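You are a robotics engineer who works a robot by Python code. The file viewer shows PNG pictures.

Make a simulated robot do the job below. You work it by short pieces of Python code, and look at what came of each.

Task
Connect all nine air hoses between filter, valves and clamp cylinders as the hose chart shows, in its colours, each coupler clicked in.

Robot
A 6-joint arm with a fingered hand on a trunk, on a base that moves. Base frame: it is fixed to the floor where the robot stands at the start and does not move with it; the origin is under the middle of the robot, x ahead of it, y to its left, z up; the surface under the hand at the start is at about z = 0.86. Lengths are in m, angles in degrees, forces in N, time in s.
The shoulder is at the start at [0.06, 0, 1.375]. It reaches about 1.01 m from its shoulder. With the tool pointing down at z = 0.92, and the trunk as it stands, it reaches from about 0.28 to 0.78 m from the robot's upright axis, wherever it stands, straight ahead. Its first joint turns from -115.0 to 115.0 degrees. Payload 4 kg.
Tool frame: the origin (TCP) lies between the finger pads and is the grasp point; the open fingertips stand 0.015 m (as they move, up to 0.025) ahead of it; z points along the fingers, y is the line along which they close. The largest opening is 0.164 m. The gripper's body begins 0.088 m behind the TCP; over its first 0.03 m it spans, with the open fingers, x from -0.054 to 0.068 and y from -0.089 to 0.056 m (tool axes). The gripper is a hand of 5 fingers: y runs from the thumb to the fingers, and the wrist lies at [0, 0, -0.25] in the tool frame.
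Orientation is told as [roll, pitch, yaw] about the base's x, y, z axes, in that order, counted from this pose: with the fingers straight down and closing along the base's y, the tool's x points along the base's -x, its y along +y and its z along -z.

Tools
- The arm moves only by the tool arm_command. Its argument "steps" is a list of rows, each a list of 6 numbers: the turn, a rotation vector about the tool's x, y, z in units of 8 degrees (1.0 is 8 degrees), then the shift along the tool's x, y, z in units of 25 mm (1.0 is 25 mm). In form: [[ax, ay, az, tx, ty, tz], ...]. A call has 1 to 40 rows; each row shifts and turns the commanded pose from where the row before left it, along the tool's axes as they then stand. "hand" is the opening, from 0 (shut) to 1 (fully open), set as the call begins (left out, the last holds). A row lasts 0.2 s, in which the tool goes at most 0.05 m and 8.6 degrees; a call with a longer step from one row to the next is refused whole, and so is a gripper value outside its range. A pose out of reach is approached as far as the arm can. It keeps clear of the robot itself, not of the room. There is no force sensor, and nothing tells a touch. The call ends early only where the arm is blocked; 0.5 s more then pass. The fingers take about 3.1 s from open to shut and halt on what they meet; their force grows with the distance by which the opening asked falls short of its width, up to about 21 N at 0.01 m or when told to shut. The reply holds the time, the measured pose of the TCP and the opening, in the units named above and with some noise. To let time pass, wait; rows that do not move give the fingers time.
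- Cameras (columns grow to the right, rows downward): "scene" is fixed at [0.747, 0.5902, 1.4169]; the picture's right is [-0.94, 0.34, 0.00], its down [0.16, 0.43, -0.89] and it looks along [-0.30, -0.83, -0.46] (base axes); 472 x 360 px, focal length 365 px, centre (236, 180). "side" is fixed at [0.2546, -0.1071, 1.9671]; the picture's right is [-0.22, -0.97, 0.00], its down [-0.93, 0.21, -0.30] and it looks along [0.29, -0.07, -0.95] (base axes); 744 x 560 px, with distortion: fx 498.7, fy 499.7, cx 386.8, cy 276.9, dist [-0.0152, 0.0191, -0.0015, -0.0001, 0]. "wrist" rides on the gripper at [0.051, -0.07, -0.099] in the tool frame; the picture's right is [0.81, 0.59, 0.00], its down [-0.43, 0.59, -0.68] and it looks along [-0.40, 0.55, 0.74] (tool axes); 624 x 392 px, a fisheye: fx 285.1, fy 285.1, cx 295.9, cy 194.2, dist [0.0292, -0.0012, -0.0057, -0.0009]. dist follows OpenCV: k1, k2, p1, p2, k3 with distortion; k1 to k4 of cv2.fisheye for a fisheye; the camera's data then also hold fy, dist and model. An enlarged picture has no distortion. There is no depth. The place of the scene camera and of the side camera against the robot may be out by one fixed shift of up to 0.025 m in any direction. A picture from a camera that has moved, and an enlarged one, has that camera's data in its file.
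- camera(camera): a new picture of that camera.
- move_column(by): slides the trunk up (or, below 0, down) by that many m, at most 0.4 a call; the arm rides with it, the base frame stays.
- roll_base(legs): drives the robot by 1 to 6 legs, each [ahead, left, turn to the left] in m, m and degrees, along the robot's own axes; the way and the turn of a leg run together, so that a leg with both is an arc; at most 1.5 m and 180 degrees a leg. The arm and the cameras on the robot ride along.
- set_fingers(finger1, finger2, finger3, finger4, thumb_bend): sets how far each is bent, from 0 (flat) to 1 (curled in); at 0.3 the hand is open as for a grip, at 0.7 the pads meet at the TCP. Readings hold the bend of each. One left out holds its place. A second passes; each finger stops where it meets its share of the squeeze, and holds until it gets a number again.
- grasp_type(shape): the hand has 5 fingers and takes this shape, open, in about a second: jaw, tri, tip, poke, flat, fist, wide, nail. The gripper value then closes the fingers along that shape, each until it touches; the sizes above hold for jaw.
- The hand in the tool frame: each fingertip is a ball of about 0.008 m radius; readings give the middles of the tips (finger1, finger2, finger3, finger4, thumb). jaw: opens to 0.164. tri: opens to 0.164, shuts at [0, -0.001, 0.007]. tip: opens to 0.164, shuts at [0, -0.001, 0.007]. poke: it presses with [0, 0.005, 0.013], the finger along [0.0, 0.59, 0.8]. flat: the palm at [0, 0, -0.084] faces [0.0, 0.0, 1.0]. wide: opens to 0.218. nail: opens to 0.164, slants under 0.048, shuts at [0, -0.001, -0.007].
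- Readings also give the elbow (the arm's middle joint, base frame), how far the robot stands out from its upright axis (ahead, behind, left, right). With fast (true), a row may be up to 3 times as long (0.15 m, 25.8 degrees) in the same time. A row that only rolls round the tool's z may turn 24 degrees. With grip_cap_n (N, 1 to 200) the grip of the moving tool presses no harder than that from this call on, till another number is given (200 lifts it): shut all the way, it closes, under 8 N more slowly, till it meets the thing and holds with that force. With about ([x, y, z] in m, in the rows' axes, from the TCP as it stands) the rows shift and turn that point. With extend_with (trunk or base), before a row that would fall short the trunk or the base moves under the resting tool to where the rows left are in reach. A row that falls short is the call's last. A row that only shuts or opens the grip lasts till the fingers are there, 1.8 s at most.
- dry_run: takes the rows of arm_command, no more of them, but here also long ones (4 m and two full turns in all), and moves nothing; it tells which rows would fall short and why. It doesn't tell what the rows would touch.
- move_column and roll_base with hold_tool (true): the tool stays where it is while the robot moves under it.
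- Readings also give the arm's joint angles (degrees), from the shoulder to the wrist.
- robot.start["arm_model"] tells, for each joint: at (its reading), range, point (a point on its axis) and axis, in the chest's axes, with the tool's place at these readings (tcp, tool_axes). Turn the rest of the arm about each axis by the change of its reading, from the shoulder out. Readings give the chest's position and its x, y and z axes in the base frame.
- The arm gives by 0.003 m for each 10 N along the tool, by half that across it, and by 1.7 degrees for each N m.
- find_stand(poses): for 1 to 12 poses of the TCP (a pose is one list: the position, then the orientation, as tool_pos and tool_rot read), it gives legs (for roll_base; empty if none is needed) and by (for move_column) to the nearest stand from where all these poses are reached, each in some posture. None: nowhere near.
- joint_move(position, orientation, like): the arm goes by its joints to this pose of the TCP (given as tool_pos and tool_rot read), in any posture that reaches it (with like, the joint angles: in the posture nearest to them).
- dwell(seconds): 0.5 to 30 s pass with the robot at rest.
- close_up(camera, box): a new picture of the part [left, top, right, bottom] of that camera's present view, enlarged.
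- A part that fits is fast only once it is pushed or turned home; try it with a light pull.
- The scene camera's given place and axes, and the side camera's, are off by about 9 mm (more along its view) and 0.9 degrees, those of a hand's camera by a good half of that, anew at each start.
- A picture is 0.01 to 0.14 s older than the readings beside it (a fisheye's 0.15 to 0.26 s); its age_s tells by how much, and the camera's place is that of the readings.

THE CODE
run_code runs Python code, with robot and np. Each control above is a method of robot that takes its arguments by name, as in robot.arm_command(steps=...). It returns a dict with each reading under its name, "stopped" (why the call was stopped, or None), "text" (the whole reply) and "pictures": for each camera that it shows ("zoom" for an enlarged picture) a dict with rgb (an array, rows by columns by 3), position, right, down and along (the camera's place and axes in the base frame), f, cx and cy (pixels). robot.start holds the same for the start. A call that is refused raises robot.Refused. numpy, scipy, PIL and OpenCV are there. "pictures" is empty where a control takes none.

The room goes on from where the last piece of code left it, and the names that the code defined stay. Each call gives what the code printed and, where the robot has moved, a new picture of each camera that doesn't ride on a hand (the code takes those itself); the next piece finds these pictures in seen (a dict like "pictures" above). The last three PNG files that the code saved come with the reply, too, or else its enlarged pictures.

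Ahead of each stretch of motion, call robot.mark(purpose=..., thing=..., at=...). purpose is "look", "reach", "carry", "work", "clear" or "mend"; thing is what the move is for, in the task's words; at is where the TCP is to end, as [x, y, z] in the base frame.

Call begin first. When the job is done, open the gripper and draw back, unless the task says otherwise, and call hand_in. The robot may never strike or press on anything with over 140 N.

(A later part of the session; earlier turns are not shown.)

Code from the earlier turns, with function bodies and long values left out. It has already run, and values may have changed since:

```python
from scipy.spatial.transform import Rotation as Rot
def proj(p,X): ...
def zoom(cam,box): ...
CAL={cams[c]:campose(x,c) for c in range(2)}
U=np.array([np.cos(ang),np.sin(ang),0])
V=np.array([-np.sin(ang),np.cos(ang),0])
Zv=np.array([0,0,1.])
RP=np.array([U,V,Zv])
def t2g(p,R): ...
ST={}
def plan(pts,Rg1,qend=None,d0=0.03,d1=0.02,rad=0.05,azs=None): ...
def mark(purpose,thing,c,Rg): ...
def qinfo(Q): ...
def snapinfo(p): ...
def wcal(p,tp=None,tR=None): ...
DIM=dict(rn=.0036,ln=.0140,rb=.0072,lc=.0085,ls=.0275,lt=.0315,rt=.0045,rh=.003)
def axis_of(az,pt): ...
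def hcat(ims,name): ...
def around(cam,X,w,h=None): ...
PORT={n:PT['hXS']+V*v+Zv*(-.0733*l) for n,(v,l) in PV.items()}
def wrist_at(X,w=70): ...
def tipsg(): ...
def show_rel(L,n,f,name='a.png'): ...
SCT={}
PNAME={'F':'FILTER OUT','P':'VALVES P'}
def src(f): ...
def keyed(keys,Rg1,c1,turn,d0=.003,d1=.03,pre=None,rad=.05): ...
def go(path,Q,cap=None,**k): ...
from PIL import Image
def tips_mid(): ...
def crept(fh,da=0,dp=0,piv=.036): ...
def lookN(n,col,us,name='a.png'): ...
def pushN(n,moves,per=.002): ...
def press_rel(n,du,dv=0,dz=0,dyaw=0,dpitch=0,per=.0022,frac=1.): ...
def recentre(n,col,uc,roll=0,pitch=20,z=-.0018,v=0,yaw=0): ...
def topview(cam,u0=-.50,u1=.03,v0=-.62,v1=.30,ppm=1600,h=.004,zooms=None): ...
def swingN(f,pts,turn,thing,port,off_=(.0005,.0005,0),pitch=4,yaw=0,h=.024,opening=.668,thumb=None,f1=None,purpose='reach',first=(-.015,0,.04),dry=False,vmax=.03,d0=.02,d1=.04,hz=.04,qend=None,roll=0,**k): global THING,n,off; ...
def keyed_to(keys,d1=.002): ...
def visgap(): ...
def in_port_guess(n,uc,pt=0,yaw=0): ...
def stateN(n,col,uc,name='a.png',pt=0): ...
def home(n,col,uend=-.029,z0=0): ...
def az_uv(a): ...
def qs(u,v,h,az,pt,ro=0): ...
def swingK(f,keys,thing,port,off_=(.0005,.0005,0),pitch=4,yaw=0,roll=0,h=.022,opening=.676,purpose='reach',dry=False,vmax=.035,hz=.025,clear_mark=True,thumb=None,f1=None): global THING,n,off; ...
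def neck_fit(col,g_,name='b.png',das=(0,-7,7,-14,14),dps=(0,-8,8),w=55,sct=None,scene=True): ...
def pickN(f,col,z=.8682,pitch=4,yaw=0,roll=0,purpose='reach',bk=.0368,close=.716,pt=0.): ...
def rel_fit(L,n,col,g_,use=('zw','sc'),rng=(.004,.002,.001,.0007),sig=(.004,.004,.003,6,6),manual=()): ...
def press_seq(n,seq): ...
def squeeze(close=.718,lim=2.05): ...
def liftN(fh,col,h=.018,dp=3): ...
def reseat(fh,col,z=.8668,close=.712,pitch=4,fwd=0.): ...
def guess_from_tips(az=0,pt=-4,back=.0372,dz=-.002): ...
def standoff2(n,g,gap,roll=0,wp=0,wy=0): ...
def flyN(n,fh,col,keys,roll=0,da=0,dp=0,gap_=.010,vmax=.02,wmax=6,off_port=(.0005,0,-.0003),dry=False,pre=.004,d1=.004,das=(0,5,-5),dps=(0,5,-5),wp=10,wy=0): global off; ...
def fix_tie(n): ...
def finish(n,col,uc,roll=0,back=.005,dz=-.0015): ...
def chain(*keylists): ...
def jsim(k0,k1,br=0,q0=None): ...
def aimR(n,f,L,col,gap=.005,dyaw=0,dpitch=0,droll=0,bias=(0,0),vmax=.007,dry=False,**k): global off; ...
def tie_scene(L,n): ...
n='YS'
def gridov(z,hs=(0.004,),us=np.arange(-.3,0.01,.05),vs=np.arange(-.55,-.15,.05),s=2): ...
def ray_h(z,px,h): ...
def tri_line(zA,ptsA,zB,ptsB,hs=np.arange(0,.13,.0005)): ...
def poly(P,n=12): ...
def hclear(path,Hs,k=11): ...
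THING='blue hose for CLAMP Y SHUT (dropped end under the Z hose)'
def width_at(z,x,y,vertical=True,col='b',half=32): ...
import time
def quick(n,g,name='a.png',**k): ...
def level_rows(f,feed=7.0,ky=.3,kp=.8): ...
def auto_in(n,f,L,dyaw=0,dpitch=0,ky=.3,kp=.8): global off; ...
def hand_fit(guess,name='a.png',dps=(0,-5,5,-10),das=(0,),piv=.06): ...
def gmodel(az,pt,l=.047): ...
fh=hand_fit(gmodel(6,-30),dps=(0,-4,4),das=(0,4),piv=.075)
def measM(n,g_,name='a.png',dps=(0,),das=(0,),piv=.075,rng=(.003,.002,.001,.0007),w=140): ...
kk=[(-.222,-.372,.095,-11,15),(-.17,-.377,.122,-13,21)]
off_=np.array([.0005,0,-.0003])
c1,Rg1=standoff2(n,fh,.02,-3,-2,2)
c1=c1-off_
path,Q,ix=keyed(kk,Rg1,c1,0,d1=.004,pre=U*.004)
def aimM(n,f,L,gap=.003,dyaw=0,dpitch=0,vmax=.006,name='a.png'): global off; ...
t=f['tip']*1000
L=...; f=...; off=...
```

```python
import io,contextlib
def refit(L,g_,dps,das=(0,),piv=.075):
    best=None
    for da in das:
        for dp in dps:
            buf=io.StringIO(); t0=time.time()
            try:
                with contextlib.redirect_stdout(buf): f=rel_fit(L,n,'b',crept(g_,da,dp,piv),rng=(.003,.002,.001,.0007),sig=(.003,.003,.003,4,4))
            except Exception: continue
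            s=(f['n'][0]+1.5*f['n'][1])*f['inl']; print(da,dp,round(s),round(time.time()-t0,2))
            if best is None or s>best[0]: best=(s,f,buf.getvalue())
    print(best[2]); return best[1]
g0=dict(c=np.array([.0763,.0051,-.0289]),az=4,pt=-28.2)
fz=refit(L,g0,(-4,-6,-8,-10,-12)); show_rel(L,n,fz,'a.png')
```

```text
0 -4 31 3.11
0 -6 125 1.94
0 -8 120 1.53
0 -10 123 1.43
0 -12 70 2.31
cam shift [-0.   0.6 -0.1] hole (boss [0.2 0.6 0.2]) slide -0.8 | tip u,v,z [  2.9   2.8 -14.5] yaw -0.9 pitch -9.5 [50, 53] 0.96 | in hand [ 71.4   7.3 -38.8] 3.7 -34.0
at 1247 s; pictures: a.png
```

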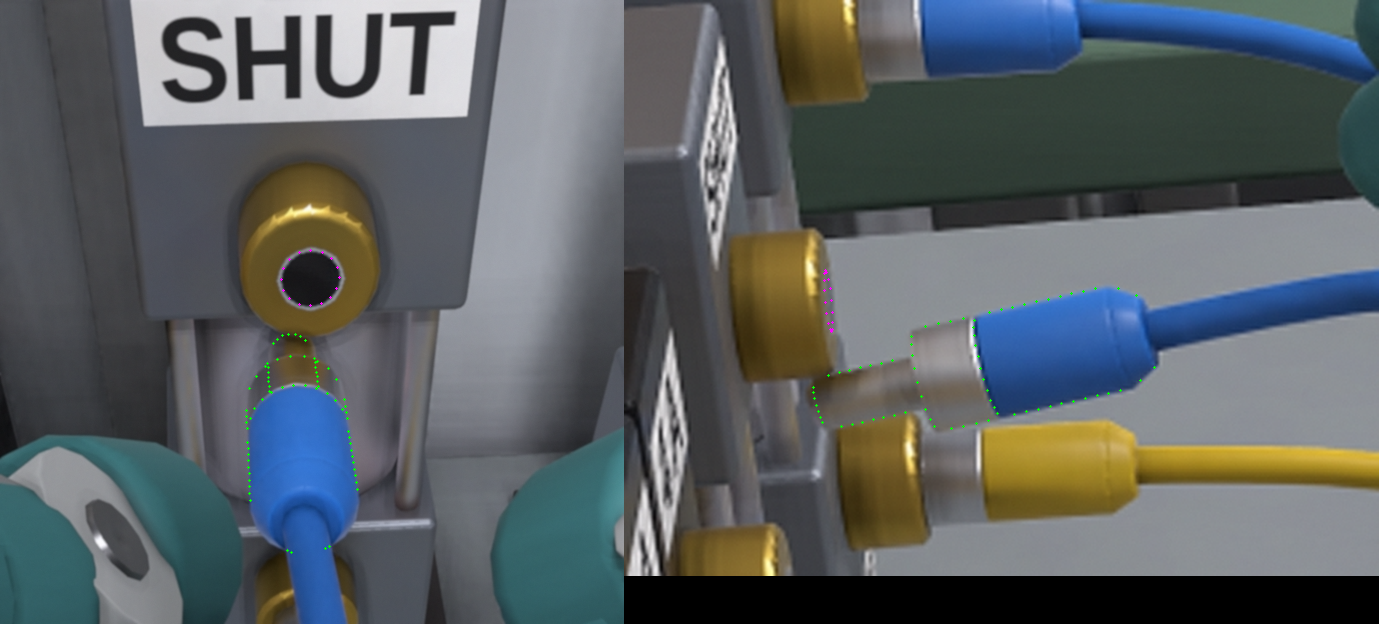

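```python
import cv2
def sleeve_px(z,X):
    im=z['rgb'].astype(np.int16); m=((im[...,2]-im[...,0]>45)&(im[...,2]-im[...,1]>20)).astype(np.uint8)
    r=DIM['rb']*z['f']/((X-z['position'])@z['along']); k=int(r*.62)*2+1
    m=cv2.morphologyEx(m,cv2.MORPH_CLOSE,np.ones((5,5),np.uint8)); o=cv2.morphologyEx(m,cv2.MORPH_OPEN,cv2.getStructuringElement(cv2.MORPH_ELLIPSE,(k,k)))
    N,lab,st,cen=cv2.connectedComponentsWithStats(o); p=proj(z,X[None])[0]; i=1+np.argmin(np.linalg.norm(cen[1:]-p,axis=1)); return cen[i],lab==i
def tri2(zs_,pxs):
    A_=np.zeros((3,3)); b=np.zeros(3)
    for z,px in zip(zs_,pxs):
        d=z['along']+z['right']*(px[0]-z['cx'])/z['f']+z['down']*(px[1]-z['cy'])/z['f']; d/=np.linalg.norm(d); M=np.eye(3)-np.outer(d,d); A_+=M; b+=M@z['position']
    return np.linalg.solve(A_,b)
def sleeve3(zs_,X): return tri2(zs_,[sleeve_px(z,X)[0] for z in zs_])
t0=time.time(); Xs=fz['c']-axis_of(fz['az'],fz['pt'])*.020; S=sleeve3([L['zw'],L['sc']],Xs); print(time.time()-t0,np.round(RP@(S-Xs)*1000,1))
ims=[]
for z in (L['zw'],L['sc']):
    c,m=sleeve_px(z,Xs); a=z['rgb'].copy(); a[m]=a[m]//2+[100,0,0]; ims.append(Image.fromarray(a.astype(np.uint8)))
hcat(ims,'a.png'); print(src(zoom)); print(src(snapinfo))
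```

```text
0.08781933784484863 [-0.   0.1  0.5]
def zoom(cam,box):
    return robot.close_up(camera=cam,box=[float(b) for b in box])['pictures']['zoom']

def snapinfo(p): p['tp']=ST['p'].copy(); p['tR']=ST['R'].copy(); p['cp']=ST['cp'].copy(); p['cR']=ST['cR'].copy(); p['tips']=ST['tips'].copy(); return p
at 1247 s; pictures: a.png
```

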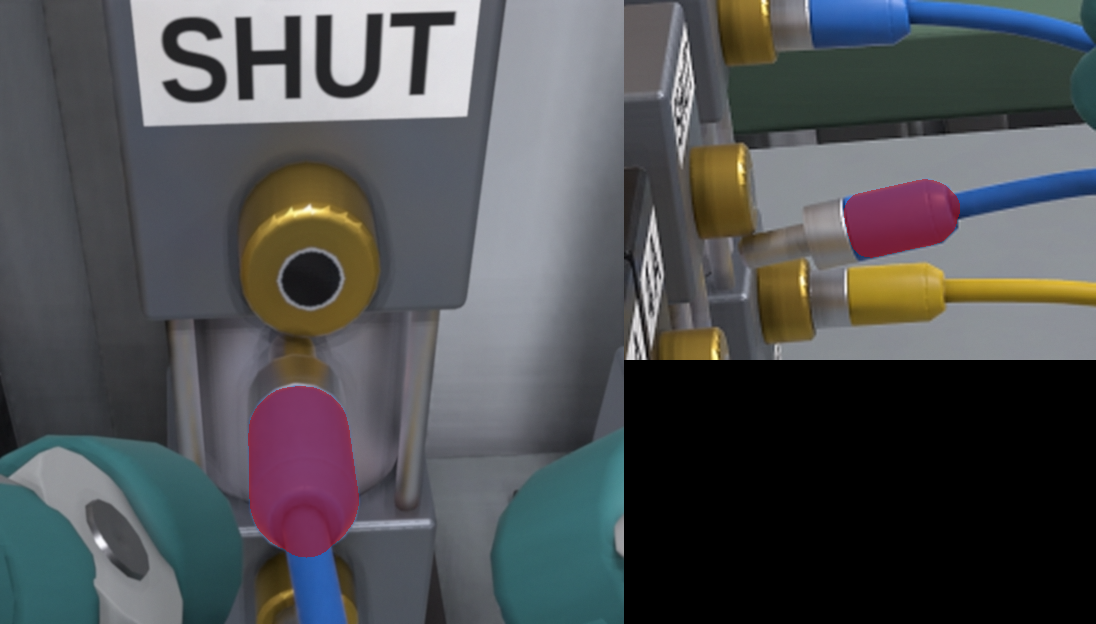

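```python
CLK=[0]
def zoom(cam,box):
    r=robot.close_up(camera=cam,box=[float(b) for b in box]); CLK[0]=r.get('clock',0); return r['pictures']['zoom']
def snap2(n,X,w):
    L=dict(z=wrist_at(X,w),X=X,w=w); L['sc']=around('scene',X-U*.008,min(65,365*.11/np.linalg.norm(X-CAL['scene'][0]))); L['sc']['position']=L['sc']['position']+SCT[n]; L['t']=CLK[0]; return L
def measB(n,g_,name='a.png',w=130):
    cc,Rg=t2g(ST['cp']+off,ST['cR']); L=snap2(n,(PORT[n]+cc+Rg@g_['c'])/2-U*.010,w)
    s0=g_['c']-axis_of(g_['az'],g_['pt'])*.020; S=sleeve3([wcal(L['z'],ST['cp']+off,ST['cR']),L['sc']],cc+Rg@s0); s1=Rg.T@(S-cc)
    ang=lambda s:np.degrees([np.arctan2(s[1],s[0]),np.arcsin(s[2]/np.linalg.norm(s))]); da,dp=(ang(s1)-ang(s0))*.75
    g2=dict(az=g_['az']+da,pt=g_['pt']+dp); g2['c']=s1+axis_of(g2['az'],g2['pt'])*.020
    f=rel_fit(L,n,'b',g2,rng=(.003,.0015,.0007),sig=(.003,.003,.003,4,4)); f['S']=sleeve3([L['zw'],L['sc']],S)
    f['ok']=f['n'][0]>28 and f['n'][1]>30 and abs(f['slide'])<.005; show_rel(L,n,f,name); return f,L
def track(n,f,L):
    L2=snap2(n,L['X'],L['w']); zw=wcal(L2['z'],ST['cp']+off,ST['cR']); zw['position']=zw['position']+L['d']
    d=RP@(sleeve3([zw,L2['sc']],f['S'])-f['S'])*[1,1.45,1.45]; dt=max(L2['t']-L['t'],.3); print('   drift',np.round(d*1000,1),'in %.1f s'%dt); return (f['tip']+d)*1000,d*1000/dt
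press_seq(n,[(-4,0,0,0,0),(-4.5,-.5,2,0,0),(0,-1,4,0,0),(0,-.8,4,0,0),(0,-.3,3,0,0)])
f,L=measB(n,fz['g']); t,rate=track(n,f,L); print(f['ok'],np.round(t,1),np.round(rate,2),L['t'],CLK)
```

```text
t 1248.7 pinch [ 0.5989 -0.405   0.9913] err(mm,g-frame) [-0.  -1.   0.2] rot [0.36 0.05 0.08] q [ 49.1  68.8 100.1 -38.3 -63.7 151.1]
  f2 [  1.6 -10.    0.3] f4 [1.6 9.8 0.9] [0.57, 0.68, 1.0, 0.68, 0.57]
   tips mid (reading) [-100.8   -2.3    9. ] f2 [-101.3  -12.2    8.7] f4 [-100.2    7.6    9.2]
cam shift [-0.5 -0.  -0.7] hole (boss [-0.2  0.1 -0.3]) slide -5.2 | tip u,v,z [-6.5 -1.3 -0.6] yaw -1.9 pitch -11.5 [41, 58] 0.95 | in hand [ 71.9   6.8 -36.8] 2.7 -36.0
   drift [0.1 0.6 0.2] in 0.3 s
False [-6.4 -0.6 -0.4] [0.37 2.16 0.67] 0 [0]
at 1250 s; pictures: scene, side, a.png
```

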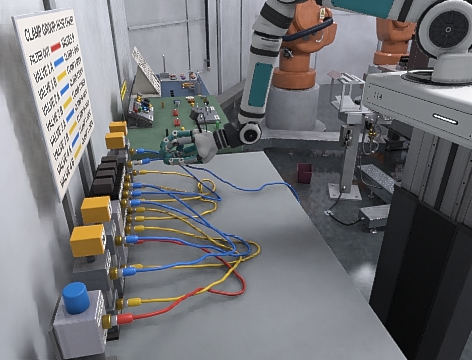

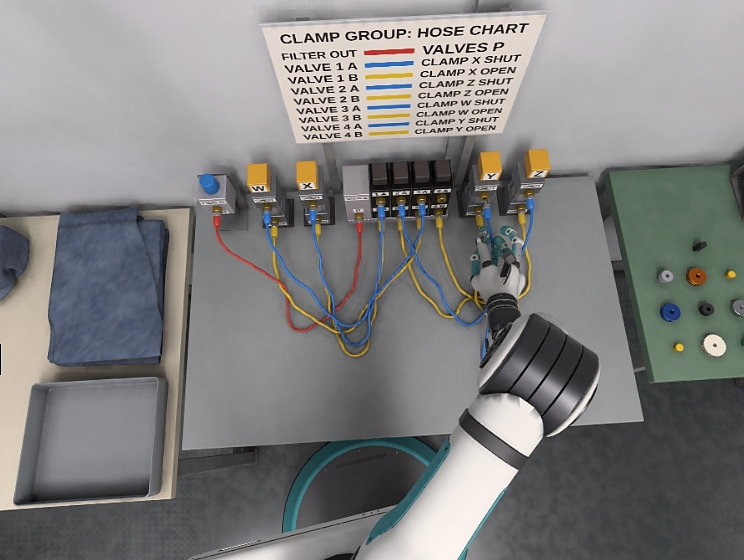

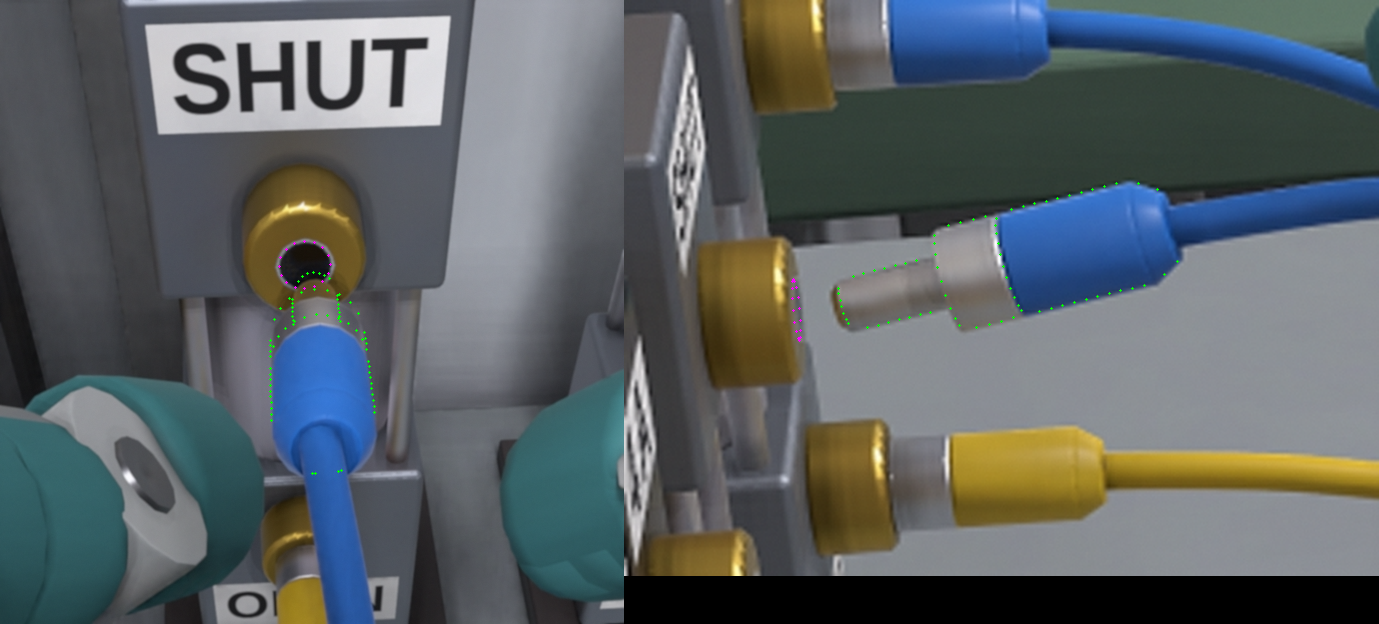

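```python
f,L=measB(n,f['g']); t,rate=track(n,f,L); print(f['ok'],np.round(t,1))
if f['ok'] and abs(t[1])<4 and abs(t[2])<6:
    off=off+L['d']; du=-3-t[0]
    press_seq(n,[(du*.4,-t[1]*.6,-t[2]*.6,0,0),(du*.6,-t[1]*.4,-t[2]*.4+.2,0,0)])
    f,L=measB(n,f['g'],'b.png'); t,rate=track(n,f,L); print(f['ok'],np.round(t,1))
    if f['ok'] and abs(t[1])<1.3 and abs(t[2])<1.5 and -5<t[0]<-1.2:
        off=off+L['d']; du=3.2-t[0]
        press_seq(n,[(du*.15,-t[1],-t[2]+.1,0,0),(du*.3,0,0,0,0),(du*.3,0,0,0,0),(du*.25,0,-.3,0,0)])
        f,L=measB(n,f['g'],'c.png'); print(f['ok'],'vis %.2f'%visgap())
```

```text
cam shift [-0.   0.4 -0.1] hole (boss [0.3 0.5 0.3]) slide -2.0 | tip u,v,z [-6.7 -0.3 -0.7] yaw -1.7 pitch -11.8 [41, 53] 0.91 | in hand [ 71.1   7.2 -37.1] 2.9 -36.3
   drift [ 0. -0. -0.] in 0.3 s
True [-6.7 -0.3 -0.7]
t 1250.5 pinch [ 0.602  -0.4045  0.9924] err(mm,g-frame) [-0.6 -0.4  0.6] rot [ 0.27 -0.06  0.08] q [ 48.8  68.8  99.7 -38.1 -63.4 151.3]
  f2 [  1.6 -10.    0.3] f4 [1.6 9.8 0.9] [0.57, 0.68, 1.0, 0.68, 0.57]
   tips mid (reading) [-97.8  -1.3  10.1] f2 [-98.3 -11.2   9.8] f4 [-97.2   8.6  10.3]
cam shift [ 0.2 -0.2  0.2] boss (boss [ 0.2 -0.2  0.2]) slide 0.5 | tip u,v,z [-2.7 -0.1  0.2] yaw -1.3 pitch -11.6 [36, 47] 0.91 | in hand [ 71.1   7.1 -37.5] 3.4 -36.1
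   drift [-0.2 -0.5 -0.6] in 0.3 s
True [-2.9 -0.7 -0.5]
t 1252.7 pinch [ 0.6091 -0.4048  0.9912] err(mm,g-frame) [-0.4 -0.1 -1.1] rot [0.23 0.02 0.03] q [ 48.2  69.   99.  -37.7 -62.9 151.6]
  f2 [  1.6 -10.    0.3] f4 [1.6 9.8 0.9] [0.57, 0.68, 1.0, 0.68, 0.57]
   tips mid (reading) [-90.7  -0.4   8.9] f2 [-91.3 -10.3   8.6] f4 [-90.2   9.4   9.1]
cam shift [-0.4  0.2 -0.5] boss (boss [-0.4  0.2 -0.5]) slide -1.0 | tip u,v,z [2.1 0.4 0.3] yaw -0.5 pitch -11.8 [48, 61] 0.95 | in hand [ 70.4   6.6 -36.8] 4.3 -36.3
True vis 2.94
at 1253 s; pictures: scene, side, a.png, b.png, c.png
```

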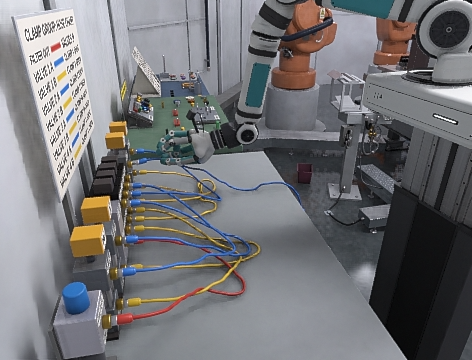

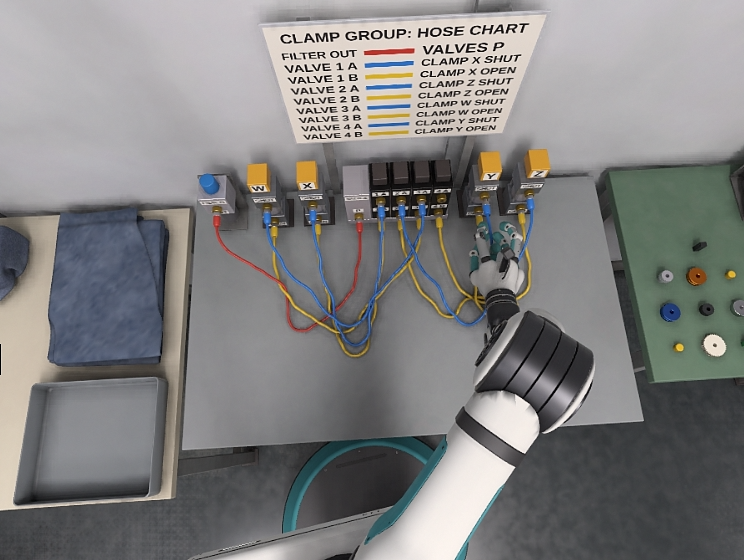

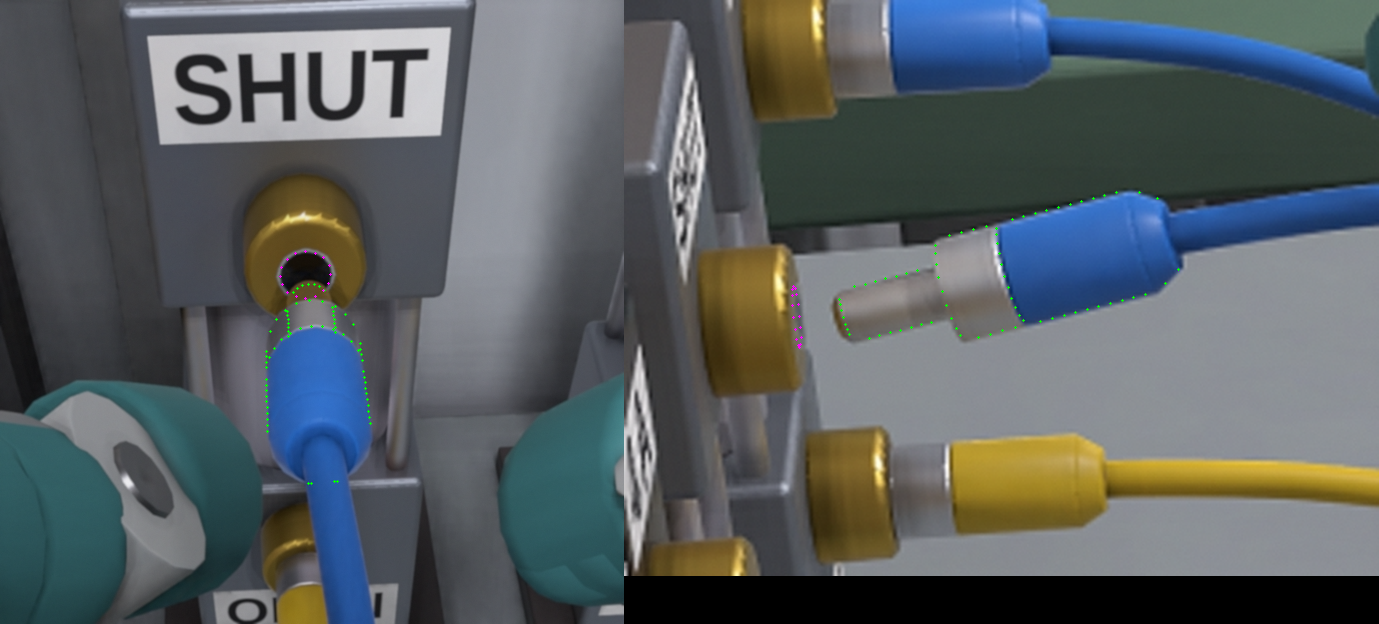

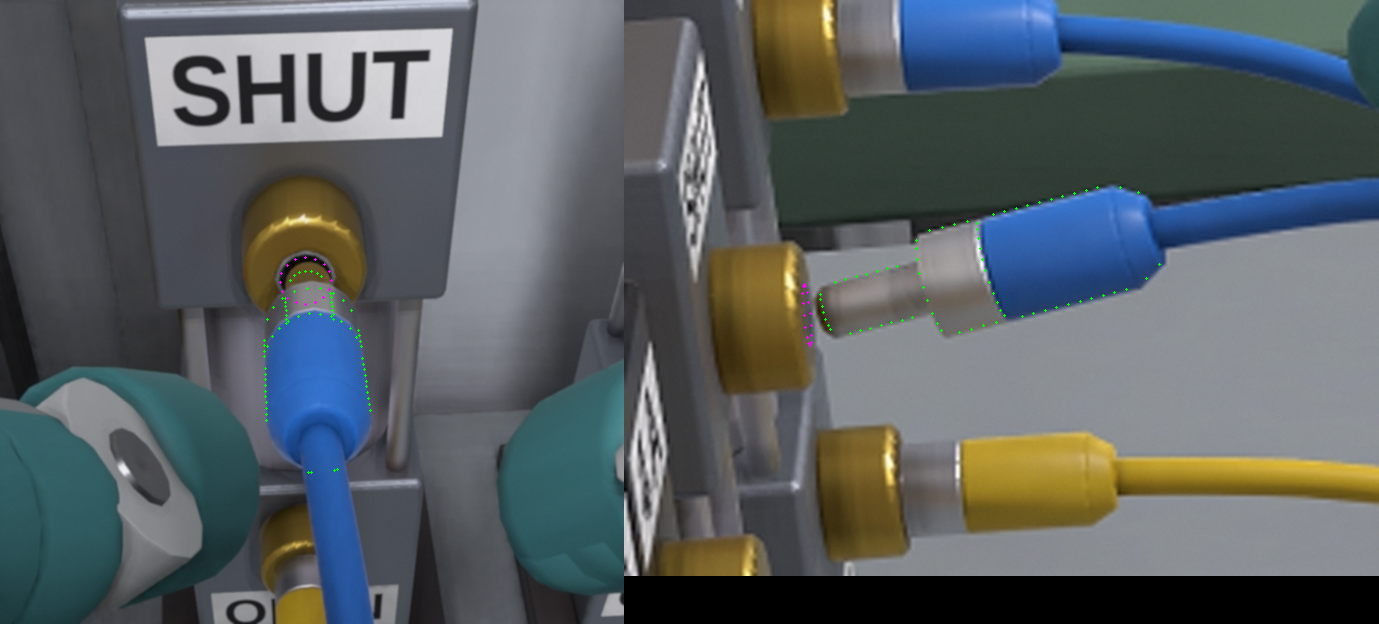

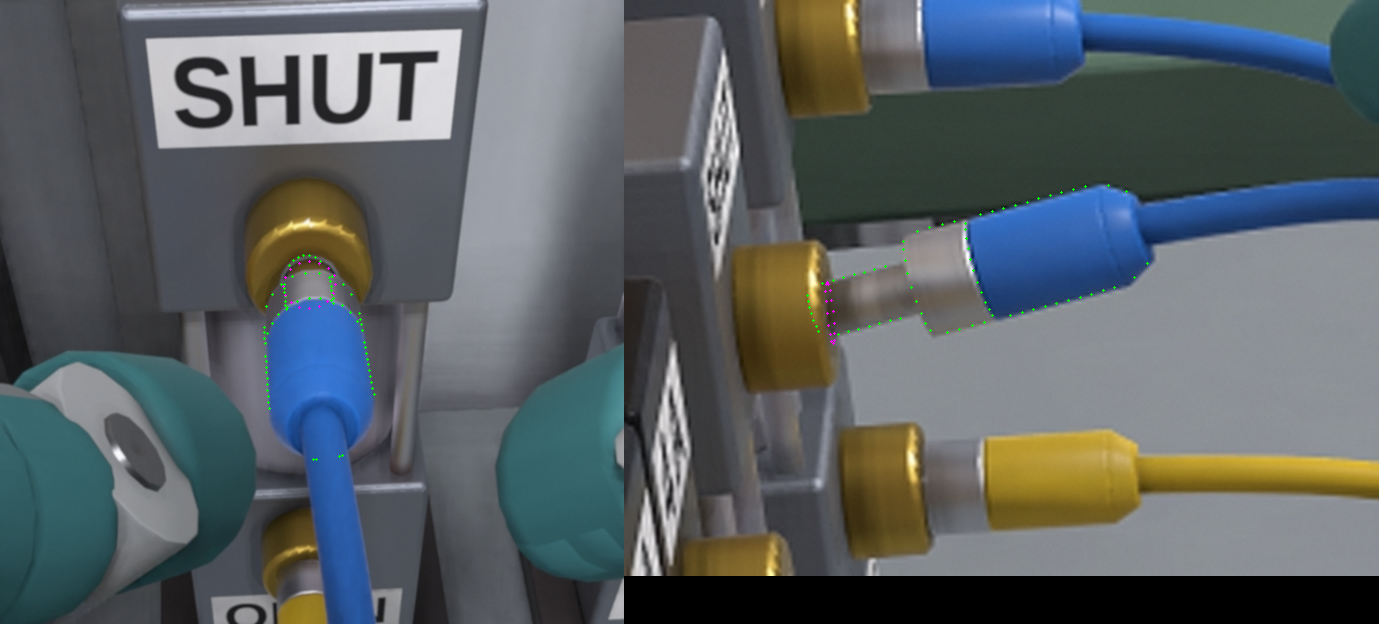

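```python
press_seq(n,[(.6,.1,-3,0,-1),(.9,.1,-3,0,-1),(1.2,.1,-3,0,-1),(1.6,.1,-2.5,0,-1),(2,0,-1.5,0,0),(1.8,0,0,0,0)])
cc,Rg=t2g(ST['cp']+off,ST['cR']); gg=dict(c=Rg.T@(PORT[n]-U*.008-cc),az=4.5,pt=-21)
f,L=measB(n,gg,'a.png'); print(f['ok'],'vis %.2f'%visgap())
```

```text
t 1254.9 pinch [ 0.6147 -0.4062  0.9785] err(mm,g-frame) [-2.3 -1.  -0.2] rot [-0.02 -0.01  0.15] q [ 47.1  69.   97.4 -37.6 -57.5 152.3]
  f2 [  1.2 -10.8   0.3] f4 [2.1 8.7 1.2] [0.57, 0.68, 1.0, 0.68, 0.57]
   tips mid (reading) [-85.   -1.8  -3.8] f2 [-85.9 -11.5  -4.3] f4 [-84.    7.9  -3.3]
cam shift [-0.6 -0.3 -0.8] boss (boss [-0.6 -0.3 -0.8]) slide -2.4 | tip u,v,z [ 4.5  1.3 15.1] yaw -2.0 pitch 6.2 [29, 9] 0.84 | in hand [75.8  7.3 -7.9] 2.0 -14.3
False vis 2.90
at 1256 s; pictures: scene, side, a.png
```

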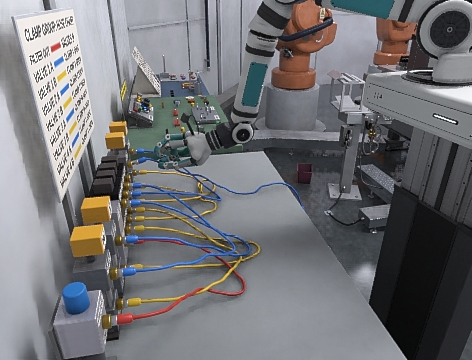

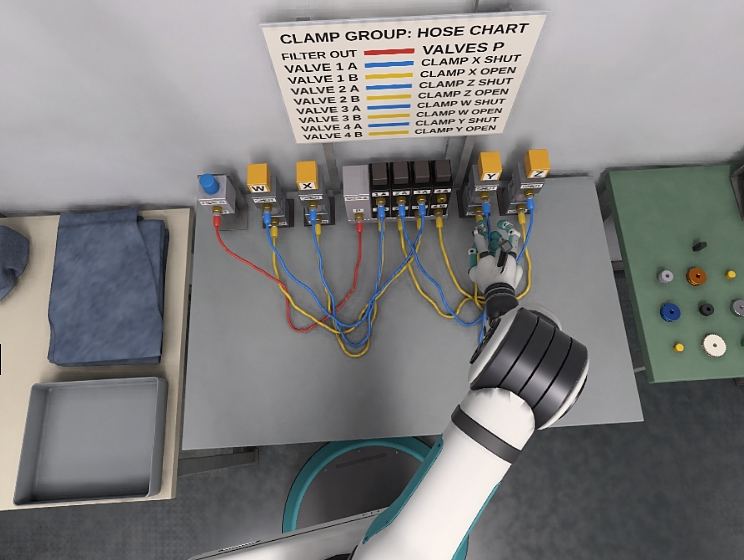

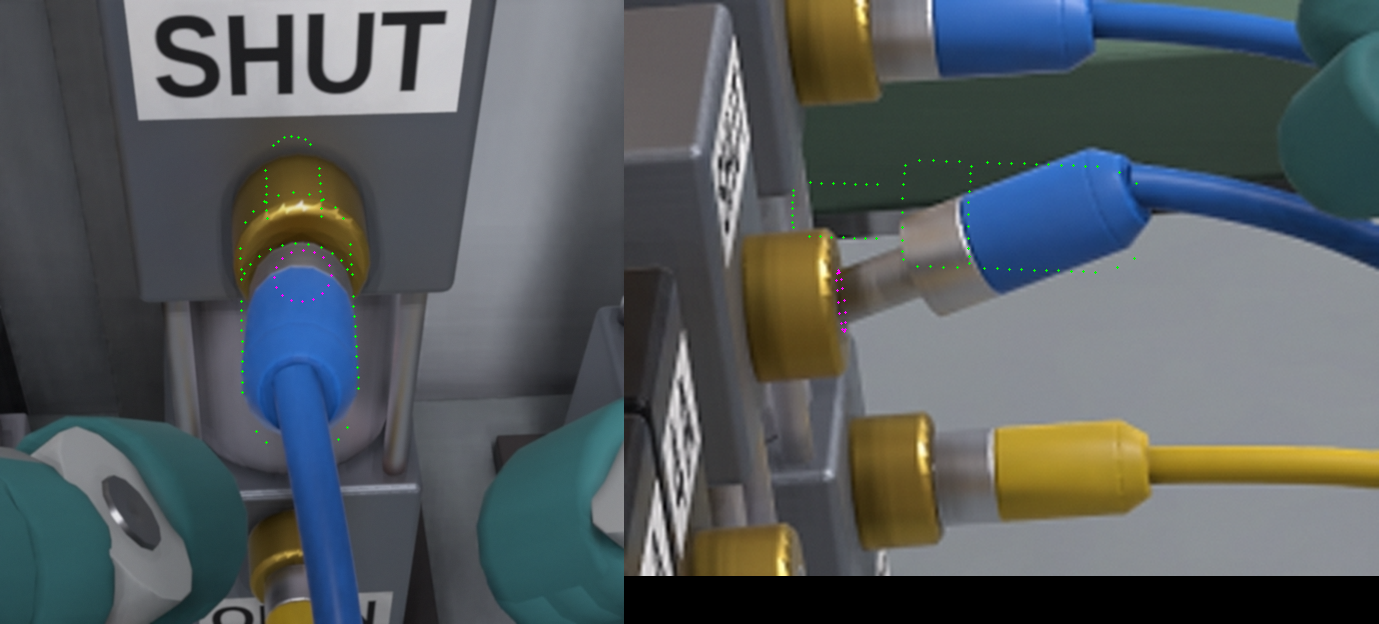

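```python
press_seq(n,[(-1.6,0,-1,0,-3),(-1.5,0,-1,0,-3),(-1.2,0,-1,0,-2),(-.7,0,0,0,-1)])
def measP(n,name='a.png',w=130,ut=.003):
    """coupler with its tip in the mouth: start from the sleeve's place"""
    L=snap2(n,PORT[n]-U*.018,w); S=sleeve3([wcal(L['z'],ST['cp']+off,ST['cR']),L['sc']],PORT[n]-U*.030); a=PORT[n]+U*ut-S; a/=np.linalg.norm(a)
    cc,Rg=t2g(ST['cp']+off,ST['cR']); b=Rg.T@a; g2=dict(c=Rg.T@(S+a*.020-cc),az=np.degrees(np.arctan2(b[1],b[0])),pt=np.degrees(np.arcsin(b[2])))
    f=rel_fit(L,n,'b',g2,rng=(.003,.0015,.0007),sig=(.003,.003,.003,4,4)); show_rel(L,n,f,name); return f,L
f,L=measP(n); print('vis %.2f'%visgap())
```

```text
t 1257.5 pinch [ 0.6114 -0.4051  0.9766] err(mm,g-frame) [-0.4 -0.5  0. ] rot [0.28 0.04 0.01] q [ 46.2  64.7  98.9 -39.6 -46.3 154.9]
  f2 [ 1.5 -9.3  1. ] f4 [2.1 8.7 1.2] [0.57, 0.68, 1.0, 0.68, 0.57]
   tips mid (reading) [-88.1  -0.6  -5.5] f2 [-89.   -9.5  -5.5] f4 [-87.3   8.4  -5.5]
cam shift [ 0.2 -0.2  0.2] boss (boss [ 0.2 -0.2  0.2]) slide 0.8 | tip u,v,z [1.9 0.1 0.1] yaw -4.8 pitch -12.2 [45, 58] 0.99 | in hand [76.6  6.7 -4.6] -0.7 -23.8
vis 3.01
at 1258 s; pictures: scene, side, a.png
```

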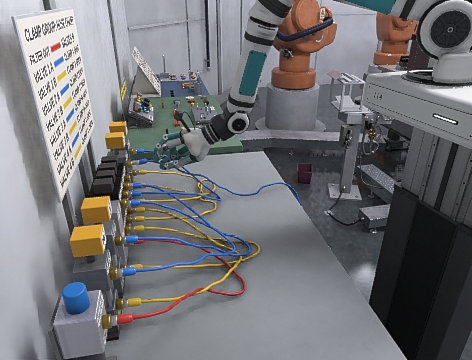

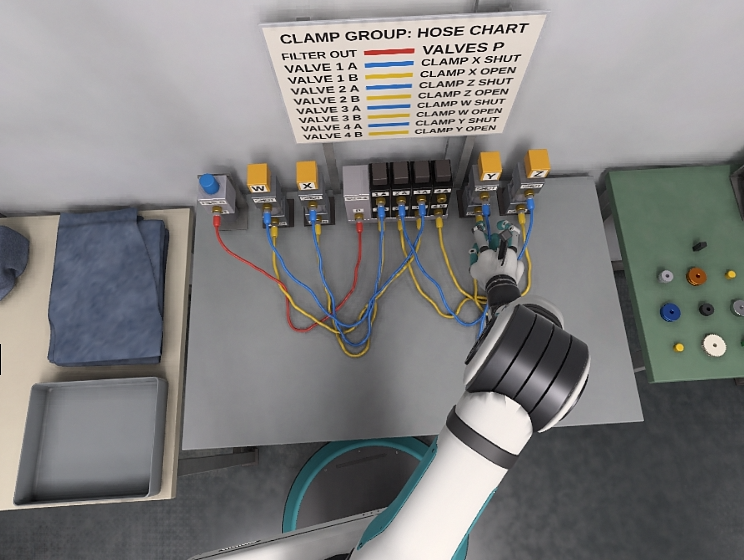

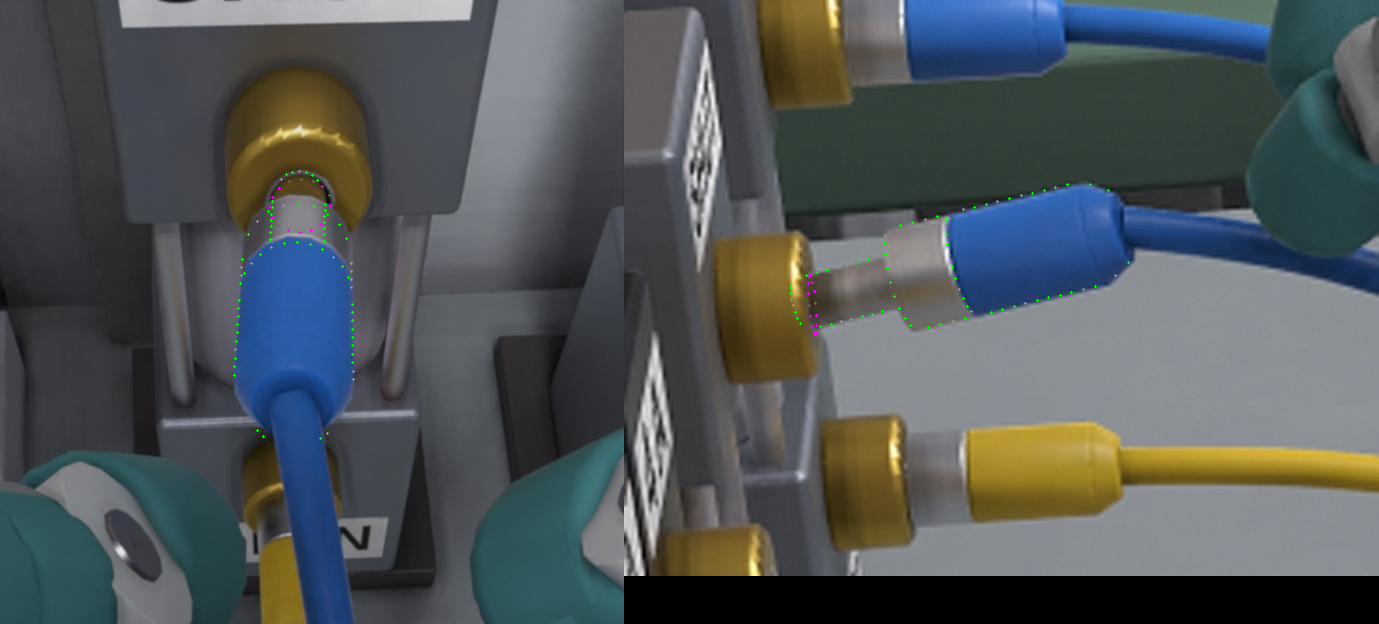

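```python
press_seq(n,[(0,-1,-2.5,0,0)]*4)
f,L=measP(n,ut=.004); print('vis %.2f'%visgap())
```

```text
t 1258.6 pinch [ 0.6114 -0.4079  0.9664] err(mm,g-frame) [-0.1  0.8 -0.2] rot [0.28 0.04 0.01] q [ 46.5  66.3  97.4 -39.8 -46.6 154.8]
  f2 [ 1.5 -9.3  1. ] f4 [2.1 8.7 1.2] [0.57, 0.68, 1.0, 0.68, 0.57]
   tips mid (reading) [-87.7  -3.3 -15.7] f2 [-88.5 -12.3 -15.7] f4 [-86.8   5.6 -15.7]
cam shift [0.5 0.1 0.6] boss (boss [0.5 0.1 0.6]) slide 0.3 | tip u,v,z [ 2.9 -0.  -0. ] yaw -2.3 pitch -0.4 [42, 52] 0.97 | in hand [77.9  9.5  1.7] 1.5 -11.9
vis 3.01
at 1259 s; pictures: scene, side, a.png
```

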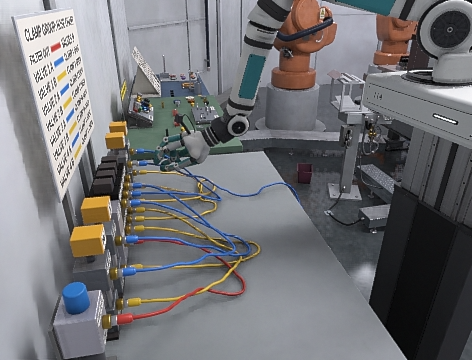

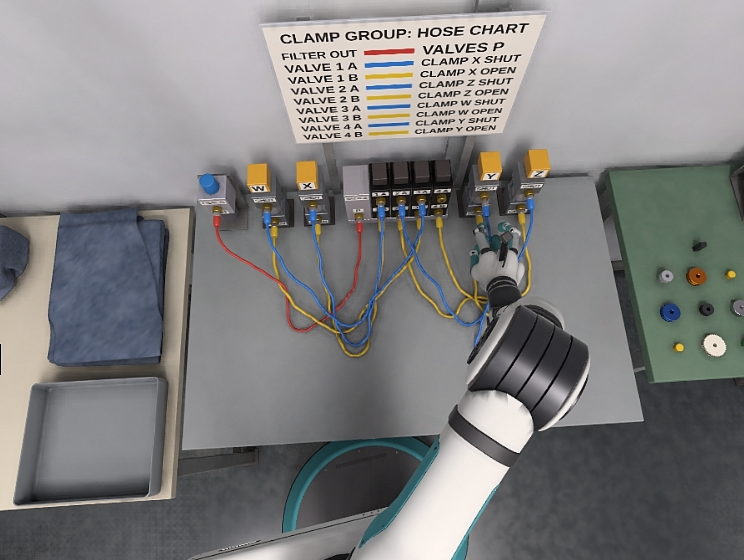

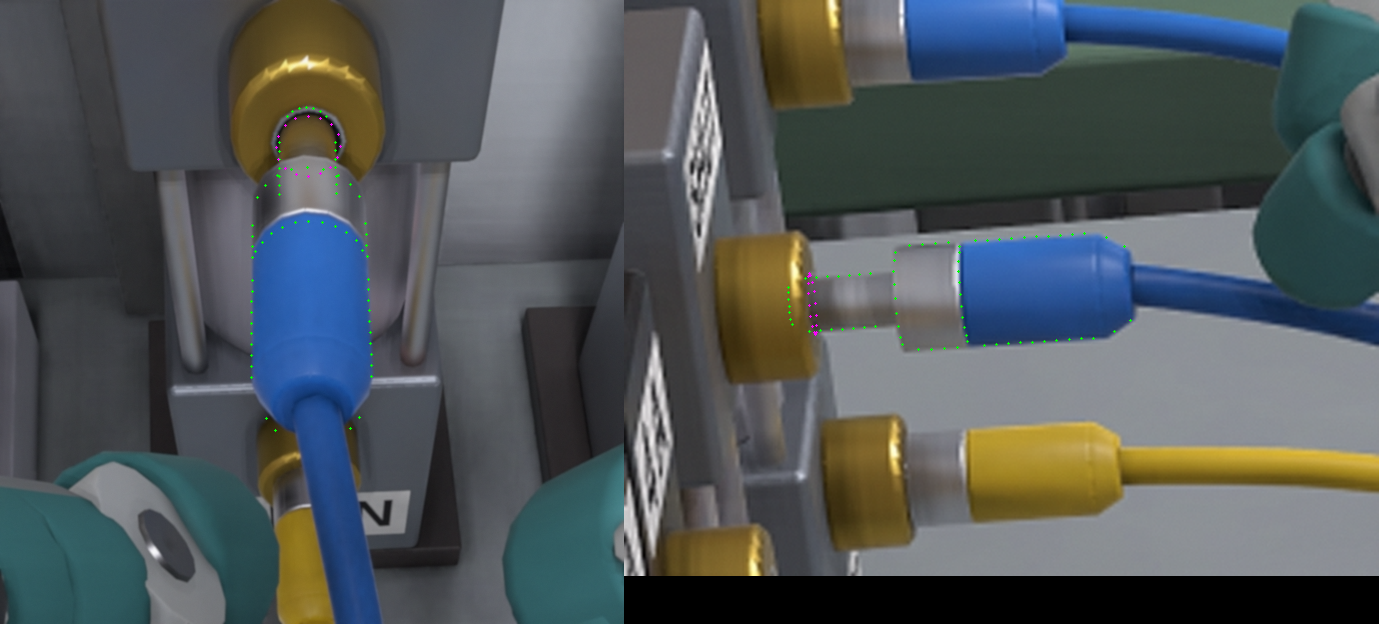

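```python
press_seq(n,[(1.2,-.8,-.3,0,0),(1.4,-.6,-.2,0,0),(1.6,-.2,0,0,0)])
f,L=measP(n,ut=.006)
```

```text
t 1259.7 pinch [ 0.6136 -0.4109  0.9654] err(mm,g-frame) [-1.6 -0.3 -0.4] rot [0.28 0.04 0.01] q [ 46.4  66.5  96.8 -40.  -46.1 155.2]
  f2 [  1.4 -10.6   0.3] f4 [2.1 8.7 1.2] [0.57, 0.68, 1.0, 0.68, 0.57]
   tips mid (reading) [-85.   -6.6 -17. ] f2 [-86.  -16.1 -17.3] f4 [-84.1   3.  -16.7]
cam shift [-0.7  0.7 -0.8] boss (boss [-0.7  0.7 -0.8]) slide -2.0 | tip u,v,z [3.5 0.4 0.2] yaw -3.2 pitch -3.5 [51, 47] 0.88 | in hand [76.  10.9  5.2] 0.7 -15.1
at 1260 s; pictures: scene, side, a.png
```

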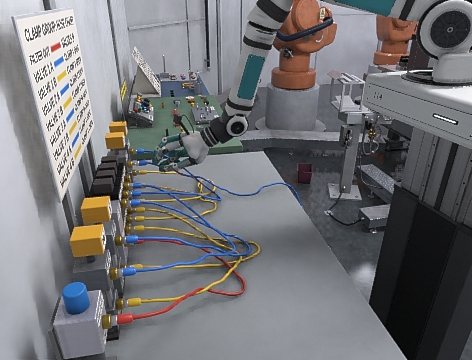

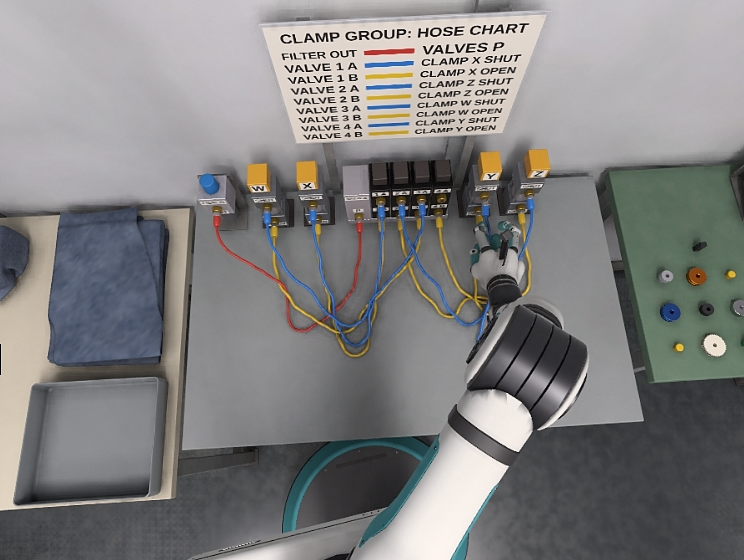

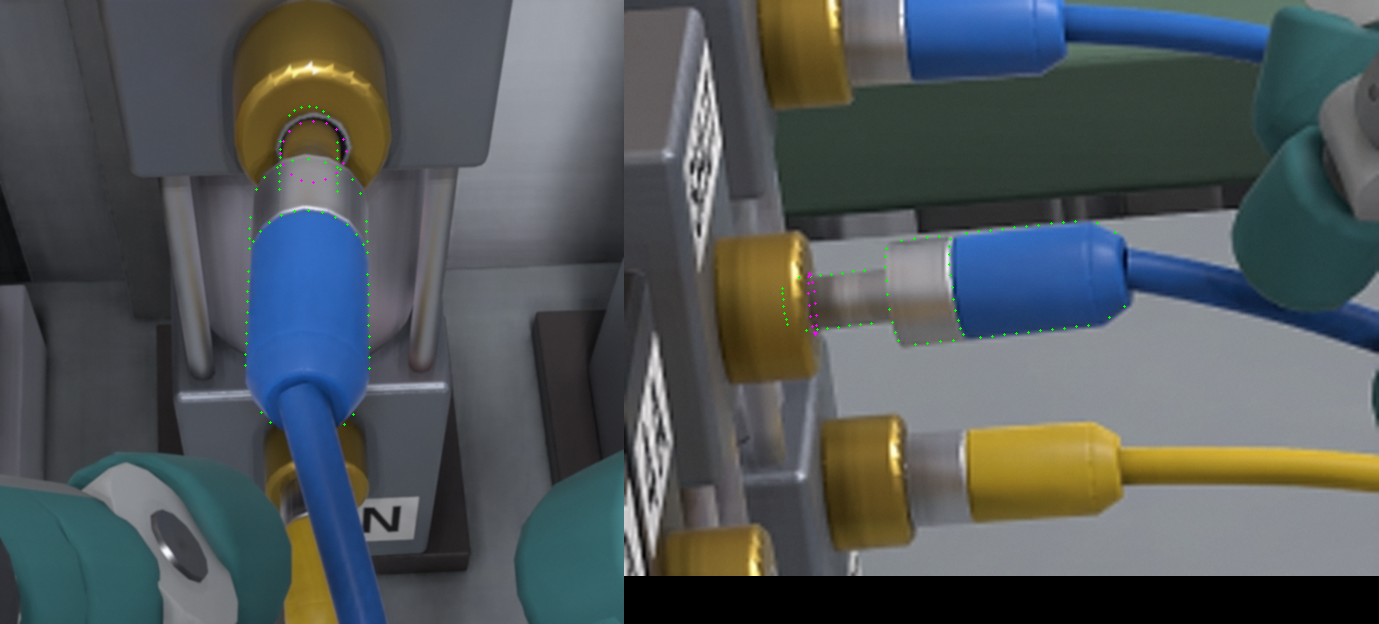

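```python
press_seq(n,[(-1.6,1.2,1.5,0,-3),(-1.4,1.2,3,0,-3),(-1.2,1.2,3.5,0,-3),(-.7,1,3.5,0,-2),(-.3,.4,2,0,-1)])
f,L=measP(n,ut=.003); print('vis %.2f'%visgap(),ST['q'])
zs3=around('scene',PORT[n]-U*.06,60); hcat([Image.open('a.png'),Image.fromarray(zs3['rgb'])],'a.png')
```

```text
t 1261.1 pinch [ 0.6108 -0.4055  0.9796] err(mm,g-frame) [ 0.2 -0.3 -0.4] rot [ 0.14 -0.08  0.07] q [ 44.1  59.7  98.1 -46.5 -30.1 163.1]
  f2 [  1.4 -10.6   0.3] f4 [2.1 8.7 1.2] [0.57, 0.68, 1.0, 0.68, 0.57]
   tips mid (reading) [-88.5  -1.6  -3.2] f2 [-89.4 -11.2  -3.3] f4 [-87.5   8.   -3.1]
cam shift [-0.4 -0.8 -0.2] hole slide -0.1 | tip u,v,z [ 3.5 -0.   0.1] yaw -4.4 pitch -4.9 [56, 49] 0.92 | in hand [78.8  7.4  6.7] -0.7 -4.5
vis 2.82 [ 44.1  59.7  98.1 -46.5 -30.1 163.1]
at 1261 s; pictures: scene, side, a.png
```

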